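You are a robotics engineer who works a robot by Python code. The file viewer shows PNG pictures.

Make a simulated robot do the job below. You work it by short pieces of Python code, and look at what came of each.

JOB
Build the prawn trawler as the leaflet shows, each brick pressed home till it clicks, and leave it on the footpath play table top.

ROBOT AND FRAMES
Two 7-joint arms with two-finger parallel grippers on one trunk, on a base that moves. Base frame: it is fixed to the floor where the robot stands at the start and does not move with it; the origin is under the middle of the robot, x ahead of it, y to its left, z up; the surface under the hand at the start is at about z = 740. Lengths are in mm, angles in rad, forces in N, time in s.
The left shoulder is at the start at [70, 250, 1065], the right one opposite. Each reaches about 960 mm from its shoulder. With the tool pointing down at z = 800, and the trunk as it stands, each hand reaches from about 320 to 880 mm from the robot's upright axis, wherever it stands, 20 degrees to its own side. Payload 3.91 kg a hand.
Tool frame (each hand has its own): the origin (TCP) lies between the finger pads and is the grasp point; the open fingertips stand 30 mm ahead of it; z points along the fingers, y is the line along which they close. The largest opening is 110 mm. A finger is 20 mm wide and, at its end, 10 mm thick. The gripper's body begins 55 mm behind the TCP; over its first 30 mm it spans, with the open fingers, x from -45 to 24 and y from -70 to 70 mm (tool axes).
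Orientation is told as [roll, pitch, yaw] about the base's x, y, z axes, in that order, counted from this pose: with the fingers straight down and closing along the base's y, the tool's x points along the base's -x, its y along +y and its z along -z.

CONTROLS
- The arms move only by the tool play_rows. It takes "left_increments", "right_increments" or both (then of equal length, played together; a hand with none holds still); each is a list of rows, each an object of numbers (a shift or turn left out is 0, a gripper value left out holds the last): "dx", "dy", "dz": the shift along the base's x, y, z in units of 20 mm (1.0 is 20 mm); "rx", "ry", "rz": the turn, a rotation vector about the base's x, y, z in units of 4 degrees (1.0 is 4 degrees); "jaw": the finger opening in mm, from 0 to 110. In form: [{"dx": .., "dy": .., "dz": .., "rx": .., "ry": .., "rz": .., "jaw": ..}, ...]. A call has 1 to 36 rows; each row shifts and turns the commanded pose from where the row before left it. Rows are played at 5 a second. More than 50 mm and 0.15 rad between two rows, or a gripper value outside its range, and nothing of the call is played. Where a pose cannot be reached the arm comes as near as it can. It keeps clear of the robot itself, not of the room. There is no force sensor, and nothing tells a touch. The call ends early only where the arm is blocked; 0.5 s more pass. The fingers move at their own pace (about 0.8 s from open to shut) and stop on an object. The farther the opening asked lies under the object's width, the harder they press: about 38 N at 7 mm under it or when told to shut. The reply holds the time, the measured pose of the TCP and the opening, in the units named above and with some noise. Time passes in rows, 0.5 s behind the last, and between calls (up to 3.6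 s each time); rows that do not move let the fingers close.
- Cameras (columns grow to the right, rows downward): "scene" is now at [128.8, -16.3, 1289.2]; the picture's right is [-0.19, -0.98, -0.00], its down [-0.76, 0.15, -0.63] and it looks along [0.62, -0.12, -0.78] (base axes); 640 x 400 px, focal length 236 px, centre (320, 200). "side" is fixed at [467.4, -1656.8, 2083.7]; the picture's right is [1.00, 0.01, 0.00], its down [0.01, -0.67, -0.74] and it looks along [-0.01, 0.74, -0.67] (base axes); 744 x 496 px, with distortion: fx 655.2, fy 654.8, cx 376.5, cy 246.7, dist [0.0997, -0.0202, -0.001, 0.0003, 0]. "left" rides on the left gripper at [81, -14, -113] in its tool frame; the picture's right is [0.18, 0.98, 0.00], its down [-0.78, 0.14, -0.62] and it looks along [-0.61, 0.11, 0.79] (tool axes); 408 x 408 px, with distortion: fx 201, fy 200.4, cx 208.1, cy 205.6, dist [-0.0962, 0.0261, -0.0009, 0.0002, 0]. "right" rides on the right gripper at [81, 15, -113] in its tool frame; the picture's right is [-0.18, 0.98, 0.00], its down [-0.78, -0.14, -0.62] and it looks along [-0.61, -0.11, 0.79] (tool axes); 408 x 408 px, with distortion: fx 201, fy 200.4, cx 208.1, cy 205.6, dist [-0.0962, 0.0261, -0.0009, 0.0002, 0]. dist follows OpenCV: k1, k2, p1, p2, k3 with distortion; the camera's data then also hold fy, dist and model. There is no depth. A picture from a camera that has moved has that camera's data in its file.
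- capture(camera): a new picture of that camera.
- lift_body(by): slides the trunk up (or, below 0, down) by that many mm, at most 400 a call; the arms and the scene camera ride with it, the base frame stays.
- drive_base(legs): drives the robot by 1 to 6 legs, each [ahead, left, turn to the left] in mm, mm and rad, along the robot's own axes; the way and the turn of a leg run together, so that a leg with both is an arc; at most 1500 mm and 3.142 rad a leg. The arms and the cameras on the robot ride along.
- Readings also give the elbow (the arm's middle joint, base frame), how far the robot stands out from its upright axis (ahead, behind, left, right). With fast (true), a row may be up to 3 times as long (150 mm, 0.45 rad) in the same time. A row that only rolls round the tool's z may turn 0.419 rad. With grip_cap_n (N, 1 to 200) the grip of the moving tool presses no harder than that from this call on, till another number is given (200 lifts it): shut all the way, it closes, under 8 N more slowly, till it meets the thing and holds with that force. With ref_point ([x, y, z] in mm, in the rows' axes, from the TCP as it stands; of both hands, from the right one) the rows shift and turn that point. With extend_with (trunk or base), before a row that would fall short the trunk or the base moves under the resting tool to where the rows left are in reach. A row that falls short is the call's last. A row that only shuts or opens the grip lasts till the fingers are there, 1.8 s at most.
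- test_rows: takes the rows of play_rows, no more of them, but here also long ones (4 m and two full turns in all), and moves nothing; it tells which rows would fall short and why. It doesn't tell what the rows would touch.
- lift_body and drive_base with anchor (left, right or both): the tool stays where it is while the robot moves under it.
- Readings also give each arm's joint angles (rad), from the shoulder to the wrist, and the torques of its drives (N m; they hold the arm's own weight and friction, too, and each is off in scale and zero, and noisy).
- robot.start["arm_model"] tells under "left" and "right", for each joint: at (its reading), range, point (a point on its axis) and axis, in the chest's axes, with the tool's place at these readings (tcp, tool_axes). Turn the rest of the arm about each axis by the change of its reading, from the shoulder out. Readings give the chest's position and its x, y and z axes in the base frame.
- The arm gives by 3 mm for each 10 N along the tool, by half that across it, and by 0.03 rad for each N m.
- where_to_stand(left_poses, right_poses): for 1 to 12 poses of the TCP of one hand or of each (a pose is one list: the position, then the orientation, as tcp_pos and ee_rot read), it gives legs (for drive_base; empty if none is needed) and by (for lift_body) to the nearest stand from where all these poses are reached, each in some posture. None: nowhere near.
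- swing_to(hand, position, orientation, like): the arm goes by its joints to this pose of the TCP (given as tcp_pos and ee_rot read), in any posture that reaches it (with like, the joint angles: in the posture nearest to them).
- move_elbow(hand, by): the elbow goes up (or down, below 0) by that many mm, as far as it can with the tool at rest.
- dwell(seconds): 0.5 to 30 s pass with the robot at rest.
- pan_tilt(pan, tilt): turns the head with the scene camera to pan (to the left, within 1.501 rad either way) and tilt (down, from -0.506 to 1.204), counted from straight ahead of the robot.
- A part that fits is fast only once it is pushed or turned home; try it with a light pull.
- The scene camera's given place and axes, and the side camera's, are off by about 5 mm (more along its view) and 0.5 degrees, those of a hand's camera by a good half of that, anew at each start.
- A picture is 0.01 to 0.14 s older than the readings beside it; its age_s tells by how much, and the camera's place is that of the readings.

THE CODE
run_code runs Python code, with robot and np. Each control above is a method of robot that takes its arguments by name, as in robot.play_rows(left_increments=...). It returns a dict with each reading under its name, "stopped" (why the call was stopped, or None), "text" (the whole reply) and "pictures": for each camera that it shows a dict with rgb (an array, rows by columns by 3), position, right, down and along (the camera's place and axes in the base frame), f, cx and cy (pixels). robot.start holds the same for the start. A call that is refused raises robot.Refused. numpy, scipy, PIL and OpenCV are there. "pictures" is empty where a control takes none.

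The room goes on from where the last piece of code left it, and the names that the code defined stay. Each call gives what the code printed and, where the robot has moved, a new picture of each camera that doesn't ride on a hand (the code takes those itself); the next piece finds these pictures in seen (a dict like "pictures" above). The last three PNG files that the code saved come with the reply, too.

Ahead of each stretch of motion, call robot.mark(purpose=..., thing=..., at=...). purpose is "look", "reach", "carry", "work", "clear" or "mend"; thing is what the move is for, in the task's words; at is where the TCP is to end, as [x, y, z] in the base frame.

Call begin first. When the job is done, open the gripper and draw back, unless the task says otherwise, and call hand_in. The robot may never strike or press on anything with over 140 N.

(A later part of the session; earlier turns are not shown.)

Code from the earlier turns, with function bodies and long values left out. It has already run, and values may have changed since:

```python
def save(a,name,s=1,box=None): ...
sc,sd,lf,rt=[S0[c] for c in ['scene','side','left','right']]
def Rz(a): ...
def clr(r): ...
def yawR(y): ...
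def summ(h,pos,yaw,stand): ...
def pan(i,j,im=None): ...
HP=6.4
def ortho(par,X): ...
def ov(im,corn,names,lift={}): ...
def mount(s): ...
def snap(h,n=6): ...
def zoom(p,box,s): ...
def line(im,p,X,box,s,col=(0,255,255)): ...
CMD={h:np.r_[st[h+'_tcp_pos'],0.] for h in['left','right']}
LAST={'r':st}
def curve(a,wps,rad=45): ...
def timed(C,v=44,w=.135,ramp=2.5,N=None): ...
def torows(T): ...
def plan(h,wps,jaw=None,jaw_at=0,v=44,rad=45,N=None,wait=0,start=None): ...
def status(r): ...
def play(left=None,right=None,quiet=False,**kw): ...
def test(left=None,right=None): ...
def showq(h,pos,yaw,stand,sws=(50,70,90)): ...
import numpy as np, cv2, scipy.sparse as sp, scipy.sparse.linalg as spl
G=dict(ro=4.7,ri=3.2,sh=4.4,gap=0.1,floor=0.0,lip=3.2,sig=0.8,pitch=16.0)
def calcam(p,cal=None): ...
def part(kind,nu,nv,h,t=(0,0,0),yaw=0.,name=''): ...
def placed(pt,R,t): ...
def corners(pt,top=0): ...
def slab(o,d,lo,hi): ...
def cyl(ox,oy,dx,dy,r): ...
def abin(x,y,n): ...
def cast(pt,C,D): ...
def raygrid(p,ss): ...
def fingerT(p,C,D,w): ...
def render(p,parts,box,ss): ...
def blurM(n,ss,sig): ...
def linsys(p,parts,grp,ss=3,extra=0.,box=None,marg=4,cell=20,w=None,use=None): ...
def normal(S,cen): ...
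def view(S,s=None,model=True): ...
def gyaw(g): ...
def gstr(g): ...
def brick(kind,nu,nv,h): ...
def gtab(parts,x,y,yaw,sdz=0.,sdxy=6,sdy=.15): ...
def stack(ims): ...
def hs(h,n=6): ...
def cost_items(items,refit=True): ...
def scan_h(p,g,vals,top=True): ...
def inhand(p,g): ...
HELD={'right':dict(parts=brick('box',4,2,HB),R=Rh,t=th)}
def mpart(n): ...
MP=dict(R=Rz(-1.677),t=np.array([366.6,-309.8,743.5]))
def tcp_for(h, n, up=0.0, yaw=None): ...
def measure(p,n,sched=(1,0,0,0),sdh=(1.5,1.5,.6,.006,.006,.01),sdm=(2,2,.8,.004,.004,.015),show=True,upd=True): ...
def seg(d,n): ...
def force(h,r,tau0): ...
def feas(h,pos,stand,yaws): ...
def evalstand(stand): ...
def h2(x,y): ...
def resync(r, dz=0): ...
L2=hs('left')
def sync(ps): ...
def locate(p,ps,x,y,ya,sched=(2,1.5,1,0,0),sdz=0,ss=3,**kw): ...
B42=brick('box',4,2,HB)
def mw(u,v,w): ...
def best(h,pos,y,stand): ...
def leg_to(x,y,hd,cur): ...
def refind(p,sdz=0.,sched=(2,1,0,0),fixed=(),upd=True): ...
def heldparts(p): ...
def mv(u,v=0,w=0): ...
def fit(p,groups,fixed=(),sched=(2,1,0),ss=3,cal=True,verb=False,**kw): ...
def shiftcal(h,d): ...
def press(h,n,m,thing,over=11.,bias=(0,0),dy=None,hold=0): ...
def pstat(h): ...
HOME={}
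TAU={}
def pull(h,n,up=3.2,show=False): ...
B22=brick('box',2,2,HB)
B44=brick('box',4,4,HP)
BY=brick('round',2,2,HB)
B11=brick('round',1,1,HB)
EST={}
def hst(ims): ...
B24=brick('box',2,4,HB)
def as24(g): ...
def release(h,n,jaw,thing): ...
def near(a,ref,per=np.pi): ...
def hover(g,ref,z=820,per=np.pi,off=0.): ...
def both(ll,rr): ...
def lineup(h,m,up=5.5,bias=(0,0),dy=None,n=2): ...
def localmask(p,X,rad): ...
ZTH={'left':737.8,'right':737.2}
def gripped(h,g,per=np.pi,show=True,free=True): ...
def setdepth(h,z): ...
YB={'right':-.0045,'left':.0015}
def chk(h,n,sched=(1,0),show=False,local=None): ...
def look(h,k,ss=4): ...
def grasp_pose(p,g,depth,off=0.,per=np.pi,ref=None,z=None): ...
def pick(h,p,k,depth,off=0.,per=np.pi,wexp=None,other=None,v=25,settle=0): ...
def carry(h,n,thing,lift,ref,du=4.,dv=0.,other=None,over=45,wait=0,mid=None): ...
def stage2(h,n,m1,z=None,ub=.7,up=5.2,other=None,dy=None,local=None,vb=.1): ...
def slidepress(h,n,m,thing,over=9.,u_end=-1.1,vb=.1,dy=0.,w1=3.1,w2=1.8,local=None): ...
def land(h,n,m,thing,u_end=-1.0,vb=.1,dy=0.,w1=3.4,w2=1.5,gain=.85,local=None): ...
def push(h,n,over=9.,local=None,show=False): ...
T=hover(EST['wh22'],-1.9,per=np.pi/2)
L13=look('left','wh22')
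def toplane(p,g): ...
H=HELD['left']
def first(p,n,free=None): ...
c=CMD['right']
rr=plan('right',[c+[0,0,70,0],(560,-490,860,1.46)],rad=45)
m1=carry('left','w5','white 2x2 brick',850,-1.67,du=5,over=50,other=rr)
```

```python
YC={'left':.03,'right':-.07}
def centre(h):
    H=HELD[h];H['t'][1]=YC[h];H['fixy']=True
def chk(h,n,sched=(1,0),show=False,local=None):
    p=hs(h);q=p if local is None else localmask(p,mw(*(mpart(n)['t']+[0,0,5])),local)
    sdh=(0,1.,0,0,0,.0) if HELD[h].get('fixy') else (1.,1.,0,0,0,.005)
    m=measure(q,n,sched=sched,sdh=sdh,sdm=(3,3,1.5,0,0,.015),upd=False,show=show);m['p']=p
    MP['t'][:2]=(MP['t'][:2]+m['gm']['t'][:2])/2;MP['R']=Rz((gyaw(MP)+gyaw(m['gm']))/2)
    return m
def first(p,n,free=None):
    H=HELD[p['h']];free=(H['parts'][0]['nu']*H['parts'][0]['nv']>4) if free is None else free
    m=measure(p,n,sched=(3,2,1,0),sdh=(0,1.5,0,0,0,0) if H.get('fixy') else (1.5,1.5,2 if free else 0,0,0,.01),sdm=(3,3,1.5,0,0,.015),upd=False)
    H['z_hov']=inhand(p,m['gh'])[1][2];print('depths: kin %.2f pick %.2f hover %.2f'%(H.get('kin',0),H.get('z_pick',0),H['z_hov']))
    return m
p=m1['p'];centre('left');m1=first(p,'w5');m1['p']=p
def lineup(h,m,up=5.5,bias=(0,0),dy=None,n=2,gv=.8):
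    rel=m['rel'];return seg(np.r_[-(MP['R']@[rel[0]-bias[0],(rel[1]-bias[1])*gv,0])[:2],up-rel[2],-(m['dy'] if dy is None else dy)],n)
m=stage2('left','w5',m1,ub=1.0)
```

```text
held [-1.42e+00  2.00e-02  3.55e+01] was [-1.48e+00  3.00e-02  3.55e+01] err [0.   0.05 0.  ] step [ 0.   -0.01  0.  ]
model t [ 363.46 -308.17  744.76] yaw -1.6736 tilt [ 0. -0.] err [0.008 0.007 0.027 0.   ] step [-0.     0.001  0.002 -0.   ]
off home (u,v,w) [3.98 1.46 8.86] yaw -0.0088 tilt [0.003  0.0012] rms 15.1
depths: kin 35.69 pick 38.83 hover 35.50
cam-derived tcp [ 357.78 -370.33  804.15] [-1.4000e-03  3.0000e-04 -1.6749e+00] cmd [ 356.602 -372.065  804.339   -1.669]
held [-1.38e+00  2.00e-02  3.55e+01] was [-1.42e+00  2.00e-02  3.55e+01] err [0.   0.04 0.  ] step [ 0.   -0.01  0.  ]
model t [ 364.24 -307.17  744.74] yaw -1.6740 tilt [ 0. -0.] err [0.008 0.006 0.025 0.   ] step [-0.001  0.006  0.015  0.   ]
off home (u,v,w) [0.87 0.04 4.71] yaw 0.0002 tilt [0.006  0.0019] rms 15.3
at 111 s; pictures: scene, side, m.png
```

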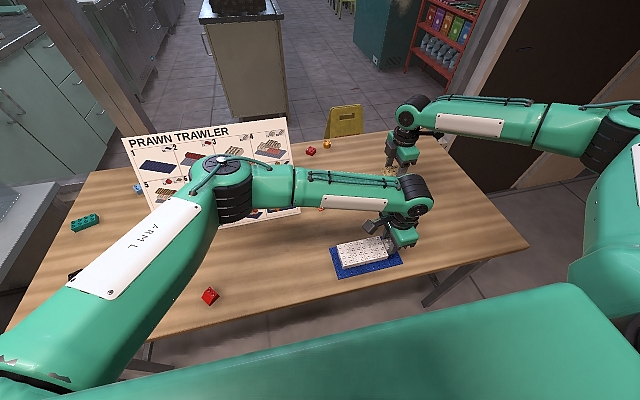

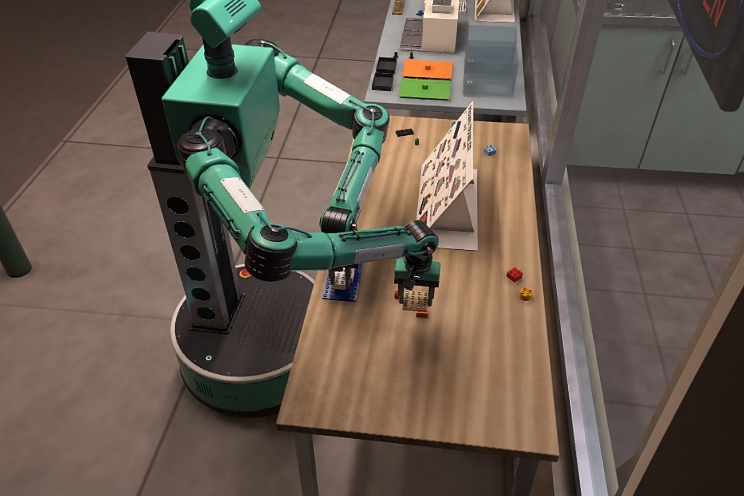

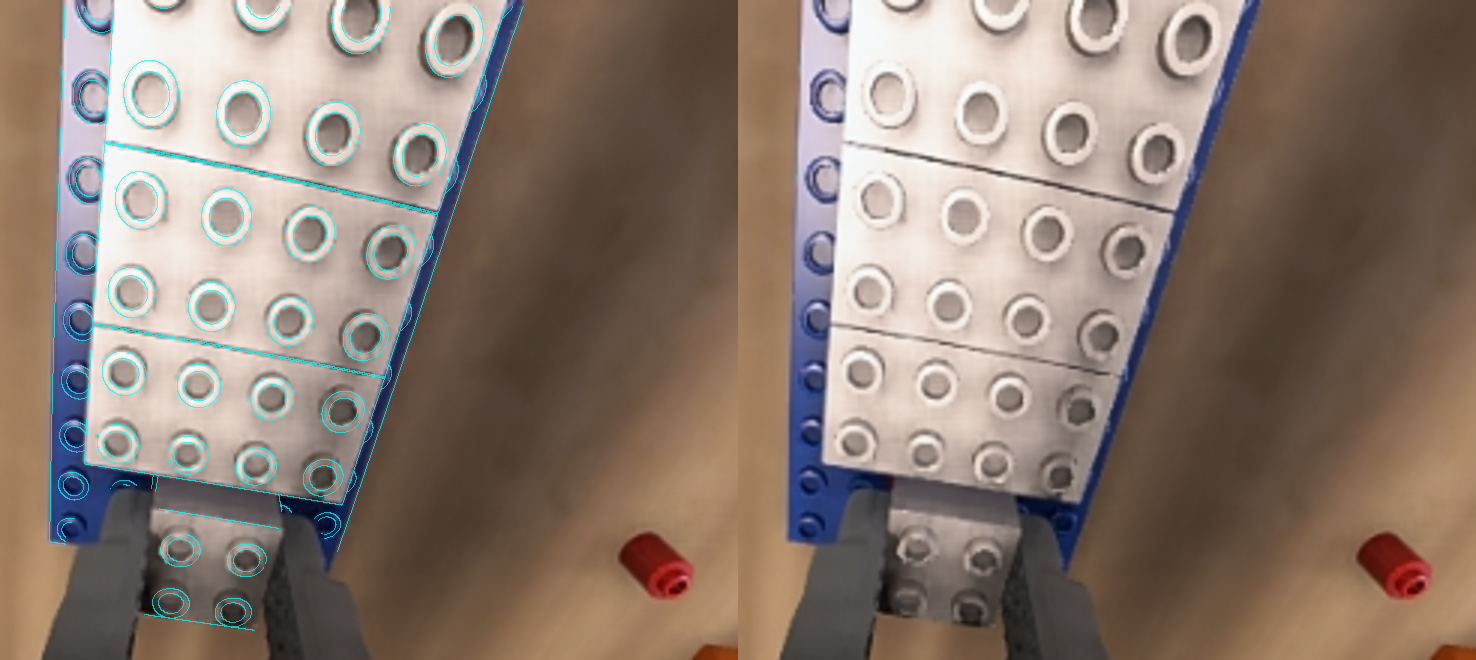

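```python
m=land('left','w5',m,'white 2x2 brick',u_end=-1.1)
if m['rel'][2]<3.4 and abs(m['rel'][1]-.1)<.35:
    m=push('left','w5',over=8,show=True)
```

```text
left tcp [356.6, -371.8, 803.3] err [-0.3 -1.7  2.2] above home 3.7 rot [0.0, -0.001, -1.669] w 30.8 F [ 0.5 -3.9  8.3] t 112.2
cam-derived tcp [ 356.26 -370.12  803.23] [-1.100e-03 -1.800e-03 -1.668e+00] cmd [ 356.857 -370.116  801.125   -1.669]
held [-1.41e+00  2.00e-02  3.55e+01] was [-1.42e+00  2.00e-02  3.55e+01] err [0.   0.04 0.  ] step [ 0.   -0.02 -0.  ]
model t [ 363.38 -307.12  744.16] yaw -1.6747 tilt [ 0. -0.] err [0.008 0.006 0.024 0.   ] step [-0.001  0.008  0.017  0.   ]
off home (u,v,w) [ 0.87 -0.55  4.37] yaw 0.0079 tilt [0.004  0.0016] rms 15.2
at 112 s; pictures: scene, side
```

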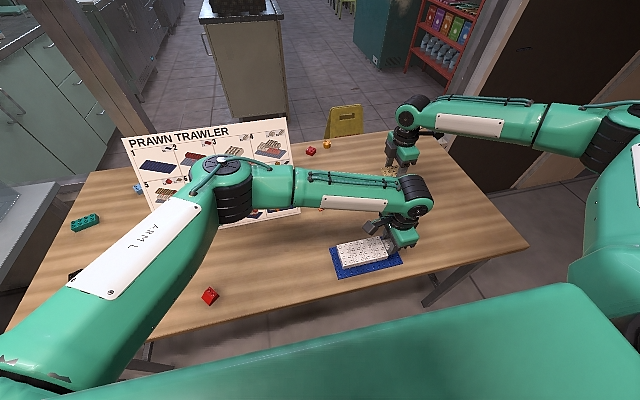

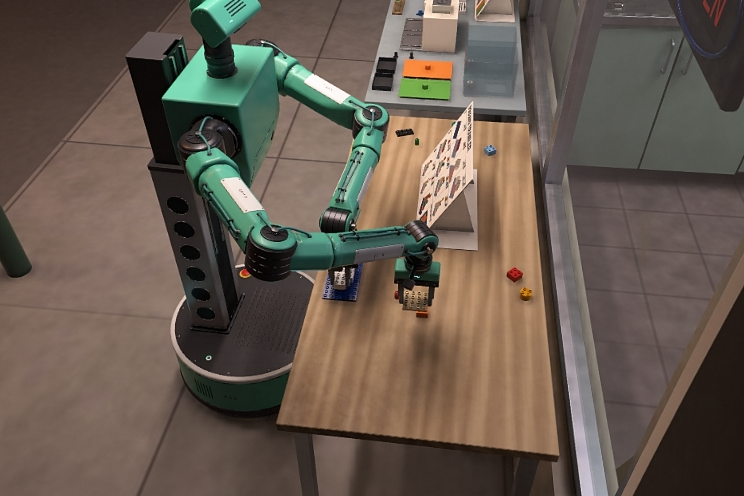

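```python
robot.mark(purpose='mend',thing='white 2x2 brick',at=[357,-370,800])
play(left=seg(mv(0,.5,3.0),2),quiet=True);pstat('left')
m=chk('left','w5',sched=(2,1,0))
```

```text
left tcp [359.3, -368.4, 802.9] err [ 1.9  1.8 -1.2] above home 3.3 rot [-0.002, 0.001, -1.667] w 30.8 F [ 0.3 -2.9 -1.1] t 112.9
cam-derived tcp [ 358.73 -369.04  803.72] [-1.9000e-03  7.0000e-04 -1.6675e+00] cmd [ 357.354 -370.169  804.125   -1.669]
held [-1.42e+00  2.00e-02  3.55e+01] was [-1.42e+00  2.00e-02  3.55e+01] err [0.   0.04 0.  ] step [ 0.   -0.02  0.  ]
model t [ 365.04 -307.13  745.44] yaw -1.6754 tilt [ 0. -0.] err [0.008 0.006 0.024 0.   ] step [-0.003  0.011  0.024  0.   ]
off home (u,v,w) [-0.37  0.15  3.58] yaw 0.0090 tilt [0.0064 0.0025] rms 15.0
at 113 s; pictures: scene, side
```

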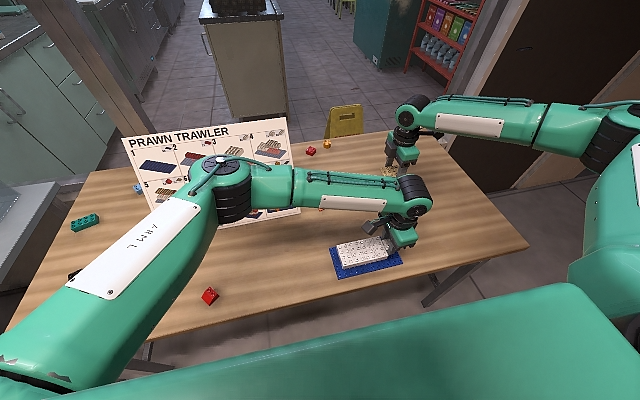

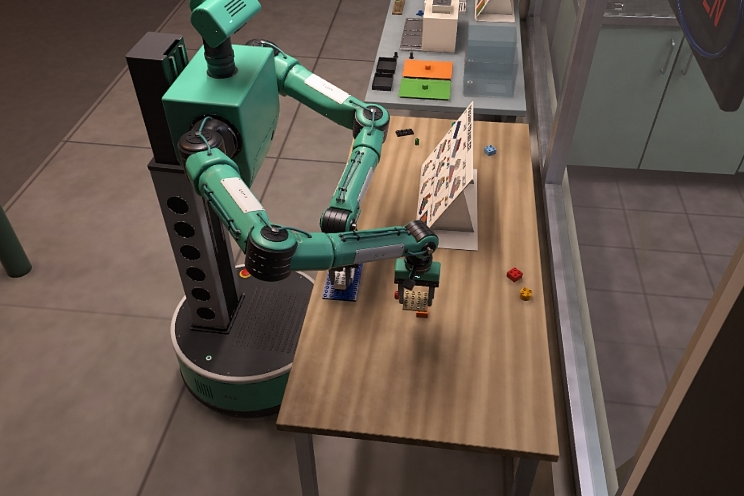

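```python
robot.mark(purpose='work',thing='white 2x2 brick',at=[357,-370,800])
play(left=seg([0,0,-3,0],2)+seg([0,0,HOME['left']-8-CMD['left'][2]+3,0],3),quiet=True);pstat('left')
m=chk('left','w5',sched=(2,1,0),show=True)
```

```text
left tcp [358.4, -369.0, 799.8] err [1.  1.2 8.2] above home 0.2 rot [0.002, 0.001, -1.669] w 30.8 F [ 0.4  3.1 20.8] t 114.1
cam-derived tcp [ 357.54 -369.01  799.39] [ 5.0000e-04  2.0000e-04 -1.6669e+00] cmd [ 357.354 -370.169  791.625   -1.669]
held [-1.41e+00  2.00e-02  3.55e+01] was [-1.42e+00  2.00e-02  3.55e+01] err [0.   0.06 0.  ] step [ 0. -0.  0.]
model t [ 363.84 -307.05  744.64] yaw -1.6724 tilt [ 0. -0.] err [0.007 0.006 0.022 0.   ] step [-0.002  0.005  0.009  0.   ]
off home (u,v,w) [-0.31  0.06  0.05] yaw 0.0066 tilt [0.0059 0.    ] rms 14.9
at 114 s; pictures: scene, side, m.png
```

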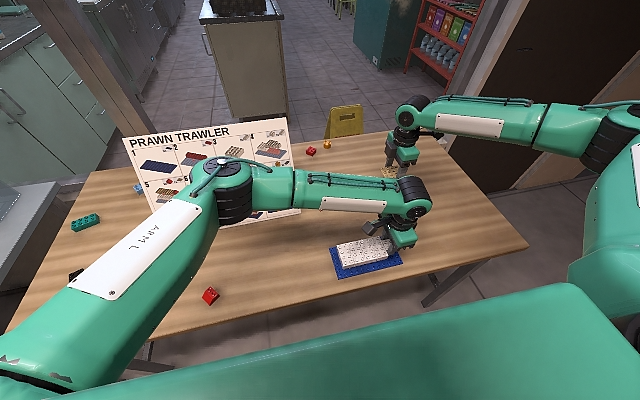

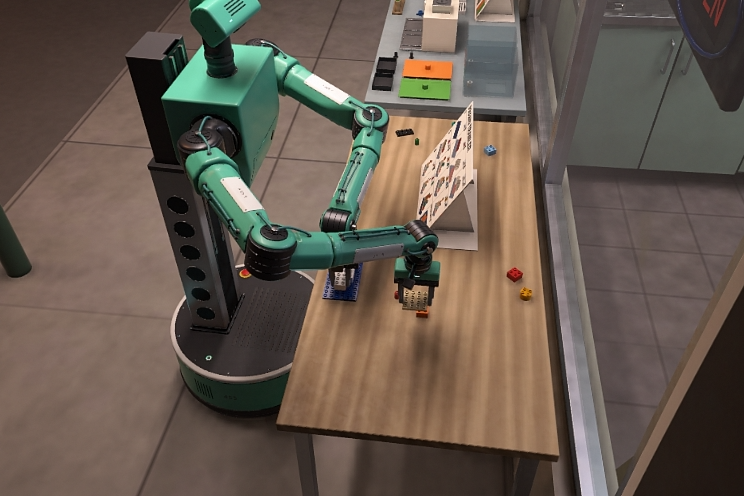

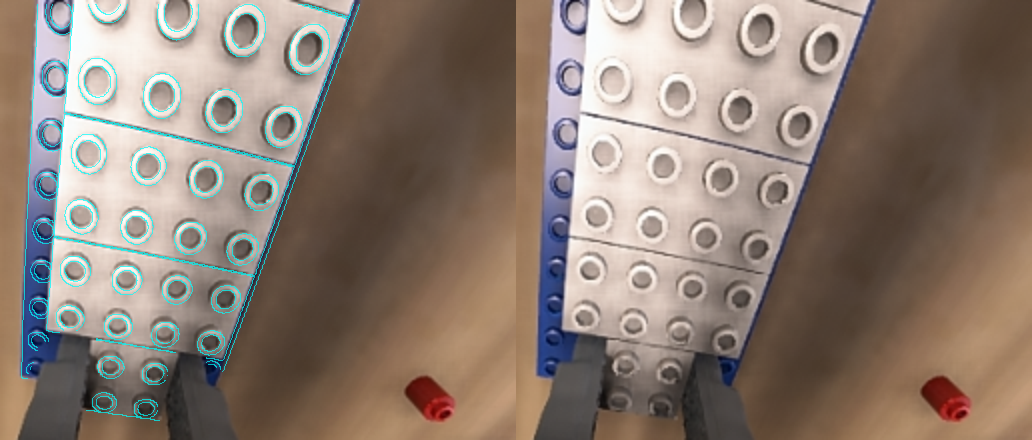

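```python
m=pull('left','w5',up=2.5)
scp=dict(sc);scp['img']=sc['rgb'].astype(np.float32);scp['h']='scene'
ims=[];E2={};_s=G['sig'];G['sig']=.55
for k,ps,x,y,ya in [('whL',B42,503,306,-2.15),('yA',BY,422,231,-.47),('tanL',B44,437,438,-.07),('yB',BY,421,350,.4),('blk',brick('box',2,4,HP),558,452,-1.75),('teal',B24,752,472,.25),('gl',B11,597,380,0),('lb',B22,852,330,.4)]:
    print(k,end=' ');g,S=locate(scp,ps,x,y,ya,sched=(2,1,0));E2[k]=g;ims.append(view(S,6))
G['sig']=_s
save(hst([stack(ims[:4]),stack(ims[4:])]),'a.png')
print('lb',end=' ');g,S=locate(L2,B22,852,330,.4,sched=(3,2,1,0));EST['lb']=g;save(view(S,6),'b.png')
```

```text
left tcp [359.3, -368.7, 802.5] err [1.9 1.5 0.4] above home 2.9 rot [0.0, -0.001, -1.667] w 30.8 F [ 0.1 -1.  -1.8] t 115.1
cam-derived tcp [ 357.51 -368.67  802.91] [-1.700e-03 -4.000e-04 -1.668e+00] cmd [ 357.354 -370.169  802.125   -1.669]
held [-1.36  0.24 35.5 ] was [-1.42e+00  2.00e-02  3.55e+01] err [0.07 0.05 0.  ] step [-0.   -0.01 -0.  ]
model t [ 363.59 -306.88  747.3 ] yaw -1.6712 tilt [0.0036 0.0096] err [0.016 0.02  0.022 0.   ] step [ 0.     0.    -0.001  0.   ]
off home (u,v,w) [-0.35  0.28  0.28] yaw 0.0103 tilt [ 0.0152 -0.0004] rms 14.4
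whL t [504.38 308.27 737.2 ] yaw -2.1467 tilt [-0. -0.] err [0.215 0.211 0.    0.008] step [-0.011  0.007 -0.     0.   ] rms 25.0
yA t [426.26 232.5  737.2 ] yaw -0.4789 tilt [-0. -0.] err [0.262 0.257 0.    0.021] step [ 0.044 -0.018 -0.    -0.006] rms 16.6
tanL t [439.44 444.21 737.2 ] yaw -0.1134 tilt [-0. -0.] err [0.171 0.131 0.    0.004] step [ 0.     0.006 -0.    -0.   ] rms 30.3
yB t [425.15 352.98 737.2 ] yaw 0.5543 tilt [-0. -0.] err [0.271 0.225 0.    0.02 ] step [-0.017  0.007  0.     0.001] rms 20.6
blk t [560.86 458.64 737.2 ] yaw -1.3007 tilt [0. 0.] err [0.331 0.228 0.    0.009] step [ 0.019 -0.036  0.    -0.002] rms 19.5
teal t [761.84 477.34 737.2 ] yaw 0.2228 tilt [ 0. -0.] err [0.385 0.367 0.    0.017] step [-0.159  0.205  0.     0.003] rms 20.0
gl t [604.01 386.54 737.2 ] yaw -0.6893 tilt [ 0. -0.] err [0.584 0.52  0.    0.064] step [ 0.154 -0.034  0.    -0.007] rms 16.5
lb t [860.2  330.74 737.2 ] yaw 0.3409 tilt [-0.  0.] err [1.263 1.092 0.    0.069] step [ 0.222  0.115  0.    -0.001] rms 32.9
lb t [856.25 328.32 737.2 ] yaw 0.4659 tilt [ 0. -0.] err [0.138 0.129 0.    0.008] step [ 0.013  0.02   0.    -0.001] rms 12.9
at 115 s; pictures: scene, side, a.png, b.png
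```

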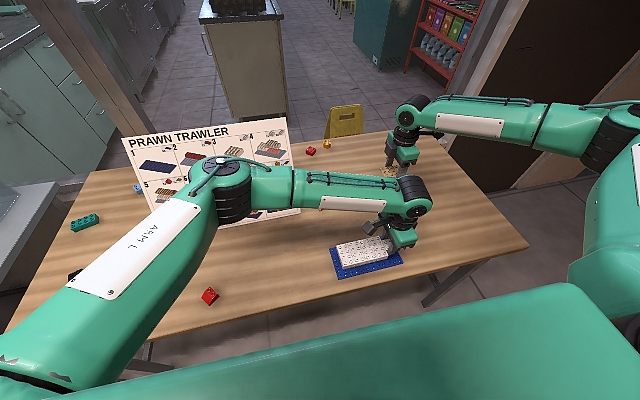

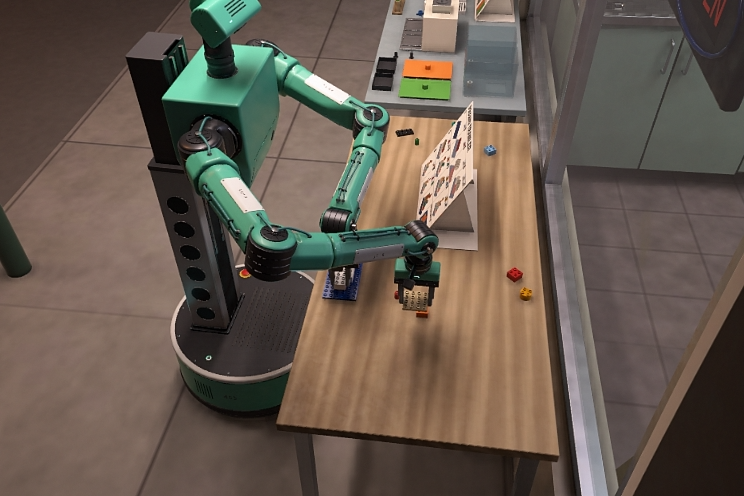

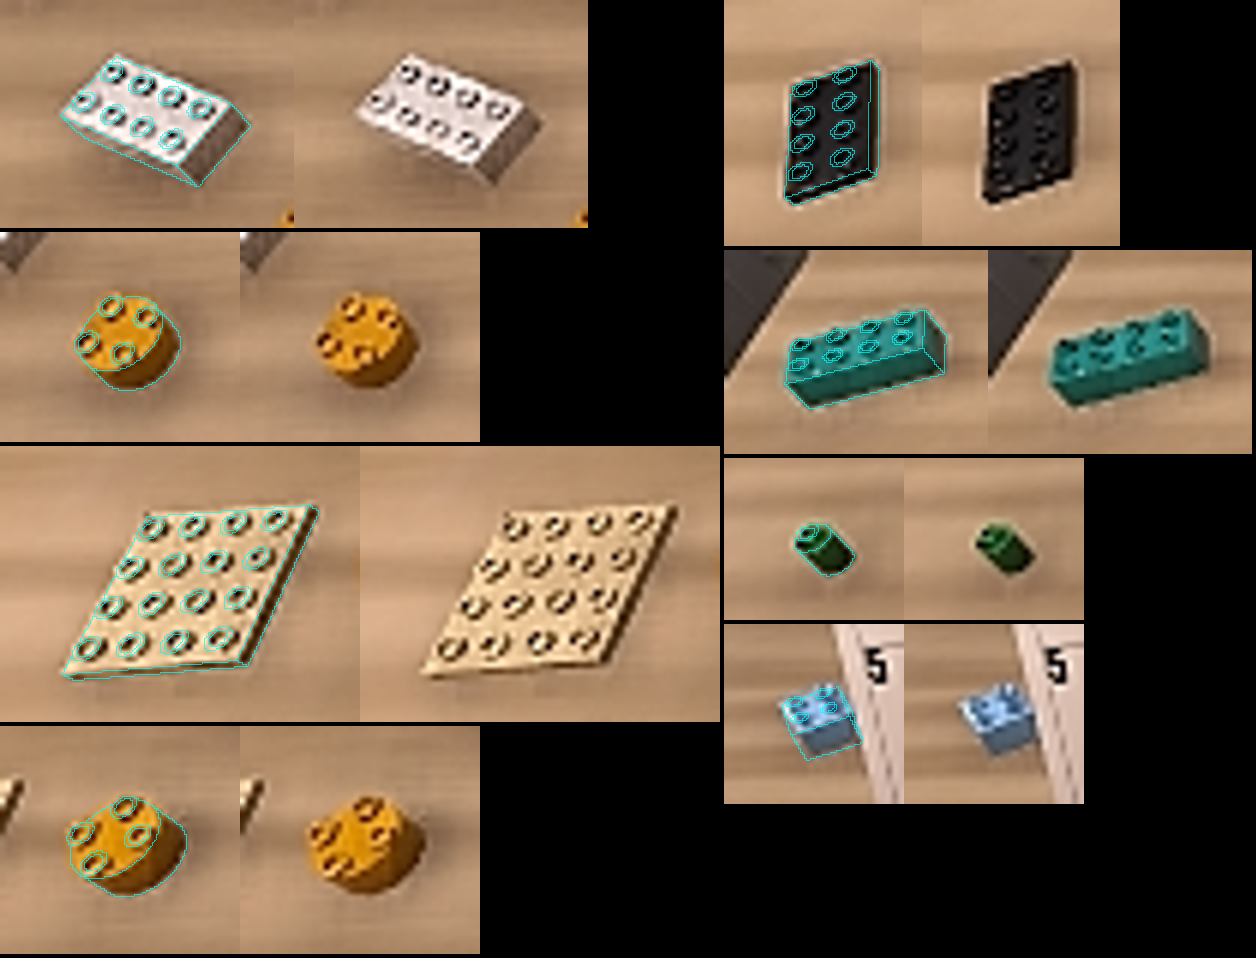

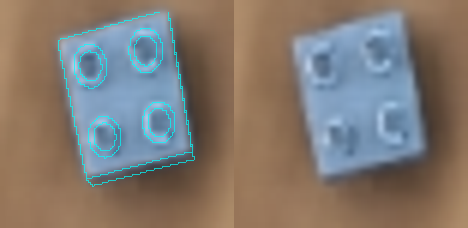

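```python
for k in('tanL','yB','blk','teal','gl'): EST[k]=dict(E2[k],t=E2[k]['t']-[4,3.2,0])
MP['t'][2]=743.6
release('left','w5',60,'white 2x2 brick')
c=CMD['left'];TL_=hover(EST['tanL'],-1.67,z=812,per=np.pi/2);print(TL_)
ll=plan('left',[c+[0,0,58,0],TL_+[0,-40,50,0],TL_],rad=40,jaw=86,jaw_at=5)
T=tcp_for('right','tan1',10,yaw=1.47)+mv(2.5);print(T)
rr=plan('right',[T+mv(5,0,35),T],rad=35,wait=8)
robot.mark(purpose='carry',thing='tan 4x4 plate',at=[float(x) for x in T[:3]-[0,0,10]])
both(ll,rr)
p=hs('right');m1=first(p,'tan1');m1['p']=p
L15=look('left','tanL')
```

```text
[435.44028929 441.01011137 812.          -1.68420134]
[ 367.94033956 -263.93185513  825.0329158     1.4661537 ]
every row is in reach 23 18
left tcp [436.5, 441.5, 813.8] err [1.1 0.5 1.8] rot [0.001, 0.001, -1.684] w 85.6 q [ 1.51  1.71 -1.92  2.04  1.39 -1.2  -1.18] elb [ 124.  590. 1138.]
right tcp [368.9, -264.9, 826.0] err [ 1. -1.  1.] rot [0.0, 0.006, 1.467] w 62.7 q [ 1.51  0.78 -1.92  2.27  1.28 -1.31 -0.08] elb [ 284. -609. 1118.]
t 121.8 chest [-0.4, -46.1, 1143.3] base [-0.8, -42.9, -0.141] stopped None
cam-derived tcp [ 369.39 -265.4   826.17] [-0.0015  0.0056  1.4669] cmd [ 367.94  -263.932  825.033    1.466]
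held [-2.3  -0.04 33.08] was [-2.330e+00  3.000e-02  3.303e+01] err [0.02 0.05 0.09] step [ 0.    0.02 -0.02]
model t [ 364.38 -307.31  743.52] yaw -1.6657 tilt [-0.  0.] err [0.016 0.011 0.053 0.   ] step [ 0.002 -0.001  0.003 -0.   ]
off home (u,v,w) [ 3.7   1.12 11.16] yaw -0.0040 tilt [-0.0035 -0.0014] rms 12.9
depths: kin 32.66 pick 33.03 hover 33.08
cam-derived tcp [436.53 443.83 813.  ] [ 7.0000e-04 -1.1000e-03 -1.6854e+00] cmd [435.44  441.01  812.     -1.684]
t [437.   440.18 737.95] yaw -0.1111 tilt [0. 0.] err [0.027 0.065 0.142 0.001] step [-0.009 -0.003 -0.014  0.   ] rms 12.0
at 122 s; pictures: scene, side, m.png, b.png
```

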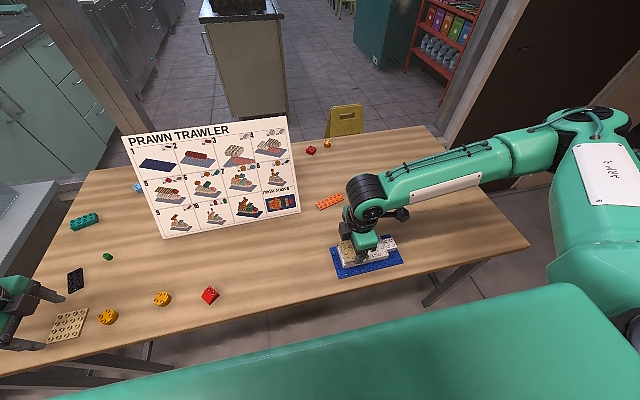

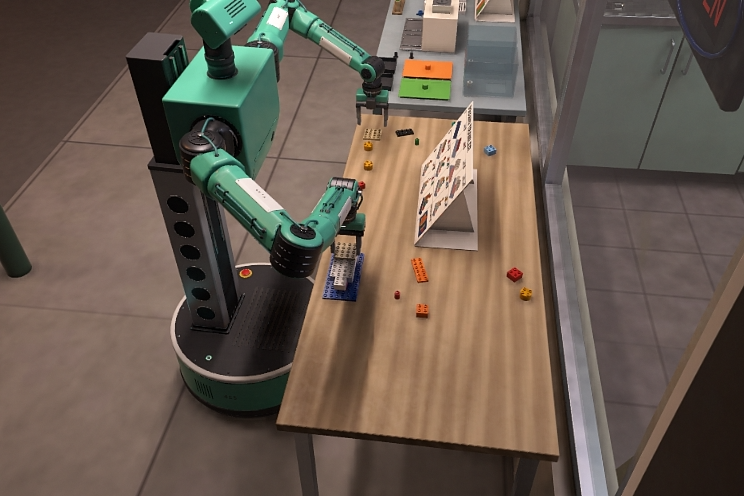

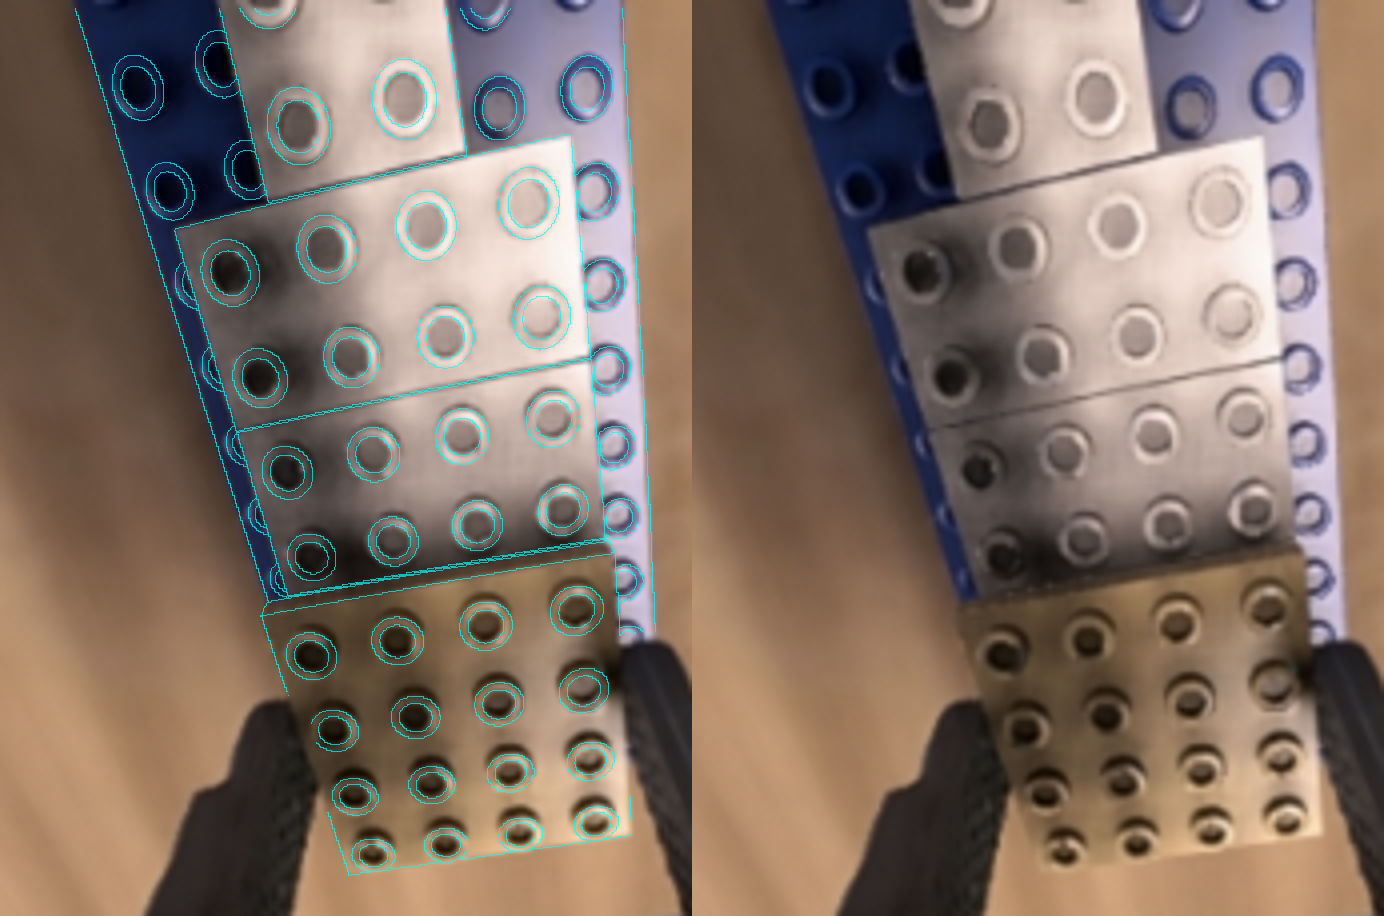

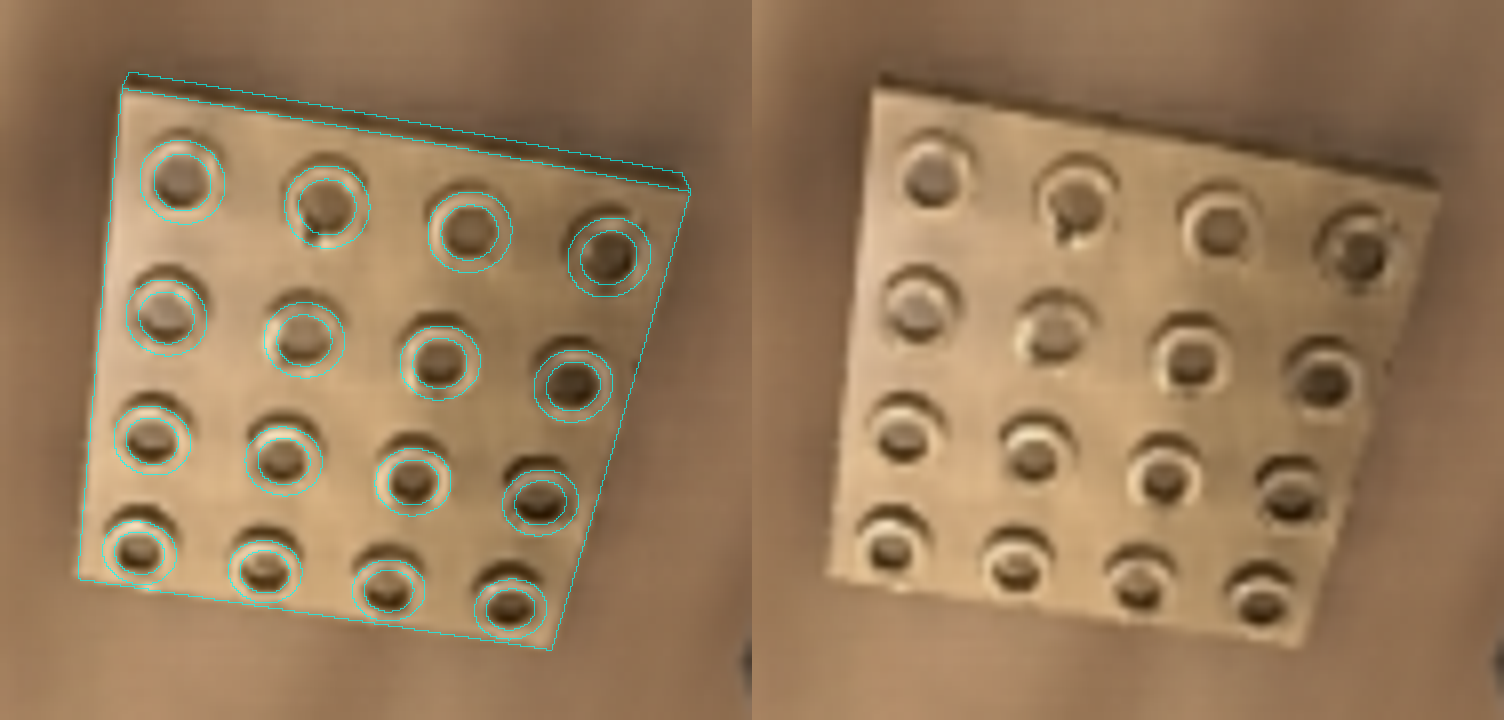

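```python
def prep(h,m1,z=None,ub=0.,vb=.1,up=5.2,dy=None,n=2):
    H=HELD[h];H['R'],H['t']=inhand(m1['p'],m1['gh']);rel=m1['rel'].copy()
    if z is not None:
        t0=H['t'].copy();setdepth(h,z);rel=rel+m1['gm']['R'].T@m1['p']['R']@(H['t']-t0)
    return lineup(h,dict(m1,rel=rel),up=up,bias=(ub,vb),dy=(m1['dy']-YB[h]) if dy is None else dy,n=n)
rr=prep('right',m1,ub=0.1,n=3)
L16=pick('left',L15,'tanL',33.2,off=1.0,per=np.pi/2,other=rr,v=18,settle=1)
m=chk('right','tan1',sched=(2,1,0))
```

```text
[436.87202752 438.01885645 771.          -1.68189752]
left tcp [437.8, 439.8, 772.3] err [0.9 1.8 1.3] above home 1.3 rot [0.001, -0.001, -1.684] w 62.7 F [ 1.5 -3.1 -2.3] t 124.1
cam-derived tcp [438.31 440.3  772.12] [ 9.0000e-04 -1.3000e-03 -1.6848e+00] cmd [436.872 438.019 771.     -1.682]
in hand [-1.56 -0.11 33.81] kinematic depth 34.41 yaw 1.5734 t [438.05 438.72 738.31] yaw -0.1114 tilt [0. 0.] err [0.022 0.053 0.091 0.001] step [ 0.002  0.007  0.018 -0.   ] rms 12.1
cam-derived tcp [ 366.73 -261.31  819.28] [-1.2000e-03  6.6000e-03  1.4671e+00] cmd [ 367.486 -260.273  819.077    1.466]
held [-2.3  -0.05 33.08] was [-2.3  -0.04 33.08] err [0.02 0.02 0.  ] step [-0.    0.01  0.  ]
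model t [ 363.46 -306.04  743.62] yaw -1.6654 tilt [-0.  0.] err [0.013 0.01  0.044 0.   ] step [ 0.005  0.004  0.025 -0.   ]
off home (u,v,w) [ 1.08 -0.86  4.17] yaw -0.0044 tilt [-0.0045 -0.0011] rms 12.1
at 124 s; pictures: scene, side, g.png
```

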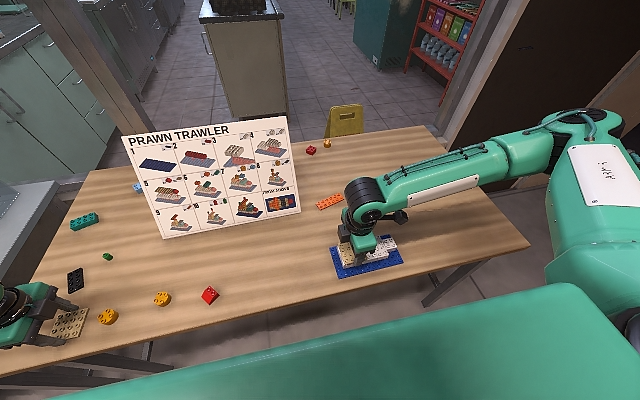

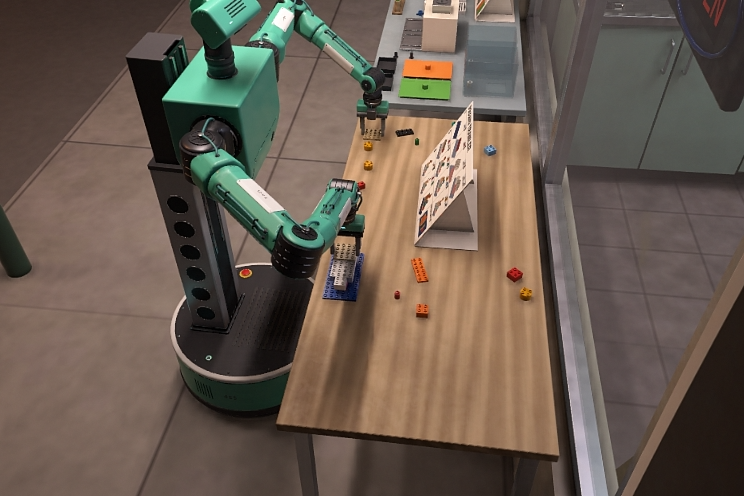

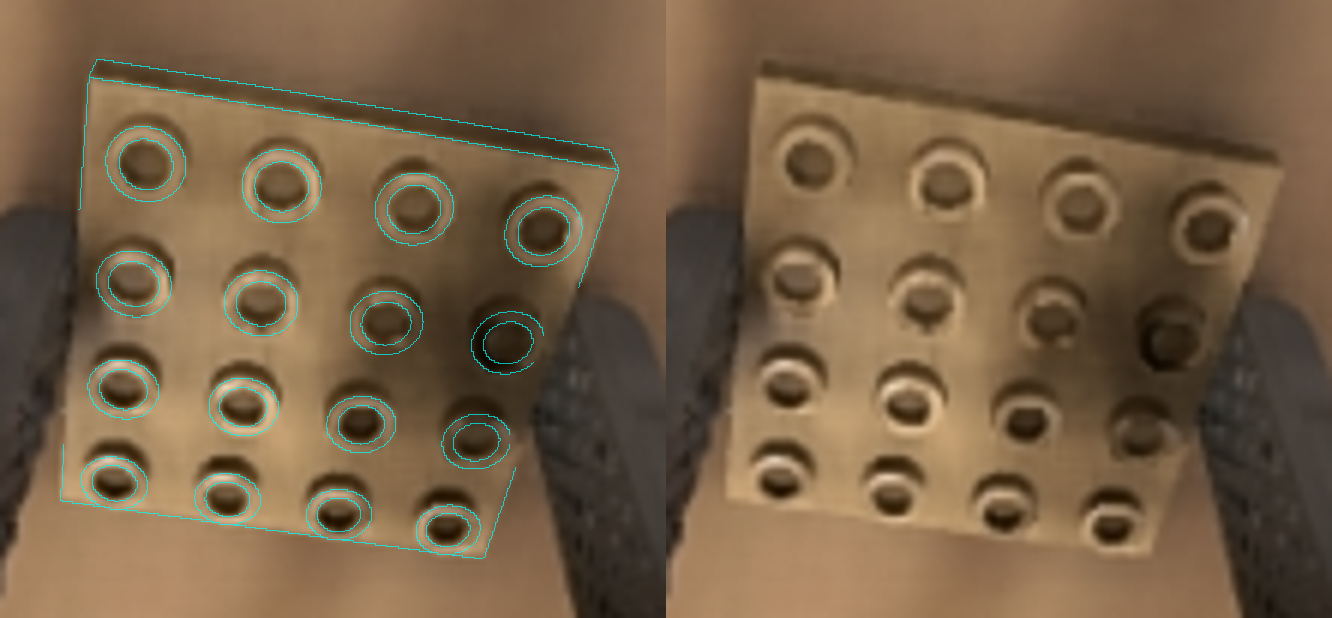

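```python
def nudge(h,n,m,up=4.7,ub=0.,vb=.1,gain=.9,dy=0.,local=None):
    rel=m['rel'];HOME[h]=CMD[h][2]-rel[2]
    play(**{h:seg(mv((ub-rel[0])*gain,(vb-rel[1])*gain,up-rel[2])+[0,0,0,-dy],1)},quiet=True)
    return chk(h,n,sched=(2,1,0),local=local)
robot.mark(purpose='work',thing='tan 4x4 plate',at=[367,-260,815])
TAU['right']=np.array(LAST['r']['right_joint torques'])
m=nudge('right','tan1',m,ub=-.1);pstat('right')
```

```text
cam-derived tcp [ 369.96 -260.95  819.18] [1.0000e-04 6.4000e-03 1.4675e+00] cmd [ 368.45  -259.301  819.609    1.466]
held [-2.300e+00 -3.000e-02  3.308e+01] was [-2.3  -0.04 33.08] err [0.02 0.02 0.  ] step [-0.  0. -0.]
model t [ 365.21 -306.61  743.45] yaw -1.6652 tilt [-0.  0.] err [0.013 0.01  0.043 0.   ] step [ 0.002 -0.     0.005 -0.   ]
off home (u,v,w) [0.02 0.46 4.24] yaw -0.0042 tilt [-0.0042  0.0002] rms 12.2
right tcp [369.2, -260.8, 819.4] err [ 0.8 -1.5 -0.2] above home 4.5 rot [0.0, 0.006, 1.467] w 62.7 F [-0.3  1.4  0.8] t 124.7
at 125 s; pictures: scene, side
```

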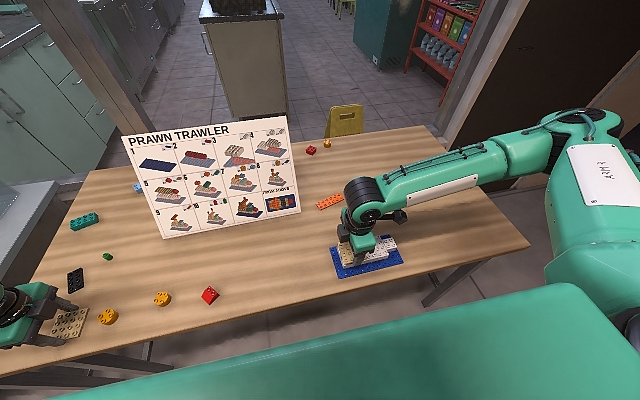

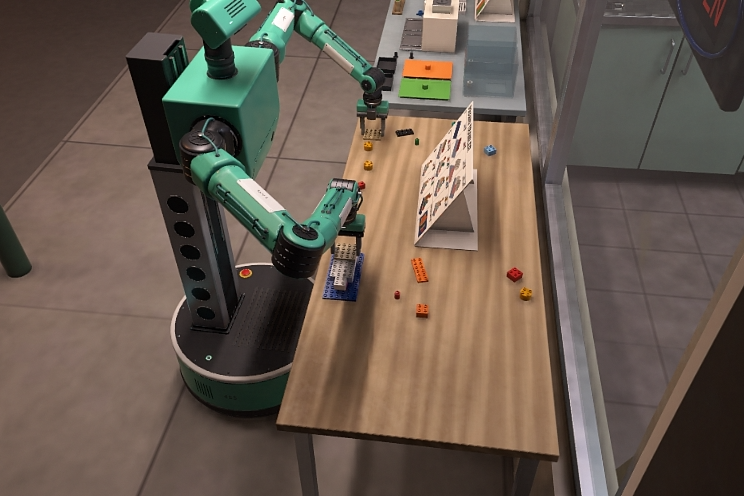

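```python
def settle(h,n,m,ub=0.,vb=.1,gain=.9,w2=1.5,local=None,dy=0.):
    rel=m['rel'];HOME[h]=CMD[h][2]-rel[2]
    w1=min(rel[2],4.3)
    play(**{h:seg(mv((ub-rel[0])*gain,(vb-rel[1])*gain,w1-rel[2])+[0,0,0,-dy],1)+seg([0,0,w2-w1,0],2)},quiet=True);pstat(h)
    return chk(h,n,sched=(2,1,0),local=local)
m=settle('right','tan1',m,ub=-.1)
```

```text
right tcp [369.7, -260.3, 817.8] err [ 1.6 -1.1  0.9] above home 2.4 rot [-0.002, 0.006, 1.467] w 62.7 F [0.7 1.7 3.4] t 125.5
cam-derived tcp [ 368.2  -260.19  818.24] [-0.0018  0.0047  1.4673] cmd [ 368.136 -259.167  816.871    1.466]
held [-2.3  -0.04 33.08] was [-2.3  -0.04 33.08] err [0.02 0.02 0.  ] step [0.   0.01 0.  ]
model t [ 363.79 -306.    743.25] yaw -1.6685 tilt [-0.  0.] err [0.013 0.009 0.042 0.   ] step [ 0.004  0.004  0.021 -0.   ]
off home (u,v,w) [-0.16  0.03  3.5 ] yaw -0.0018 tilt [-0.0026 -0.0017] rms 11.7
at 126 s; pictures: scene, side
```

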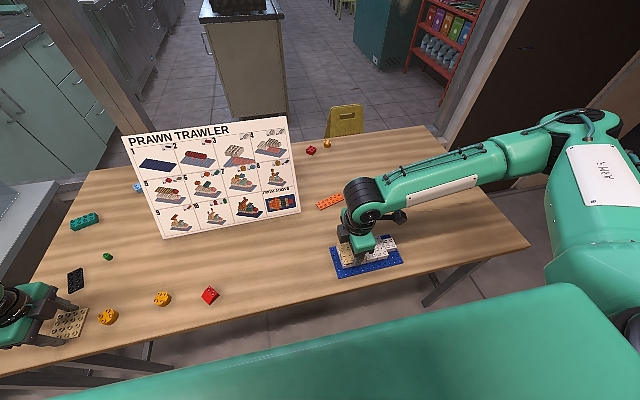

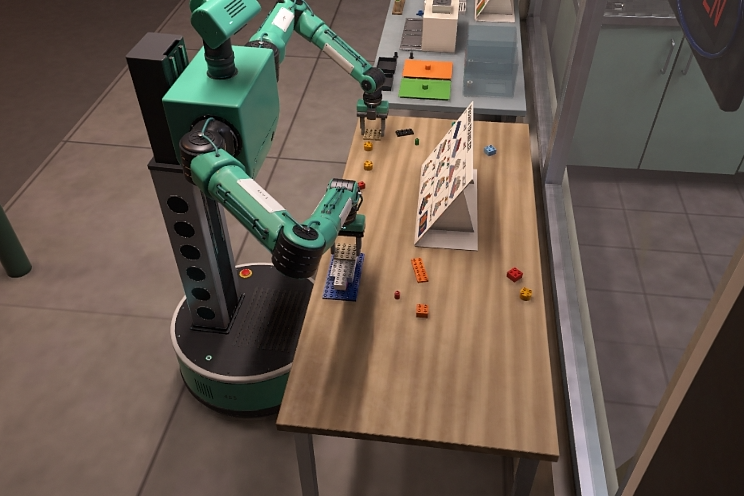

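```python
m=push('right','tan1',over=13,show=True)
```

```text
right tcp [368.9, -260.7, 817.1] err [ 0.8 -1.5 14.7] above home 1.7 rot [-0.007, 0.003, 1.469] w 62.7 F [-0.6 -2.3 39.6] t 126.4
cam-derived tcp [ 367.92 -259.82  817.65] [-0.0058  0.003   1.468 ] cmd [ 368.136 -259.167  802.371    1.466]
held [-2.29 -0.04 33.08] was [-2.3  -0.04 33.08] err [0.02 0.02 0.  ] step [ 0.  0. -0.]
model t [ 363.6  -305.63  743.78] yaw -1.6683 tilt [-0.  0.] err [0.013 0.009 0.042 0.   ] step [ 0.003  0.001  0.005 -0.   ]
off home (u,v,w) [-0.2   0.08  2.38] yaw -0.0013 tilt [-0.0008 -0.0058] rms 12.3
at 126 s; pictures: scene, side, m.png
```

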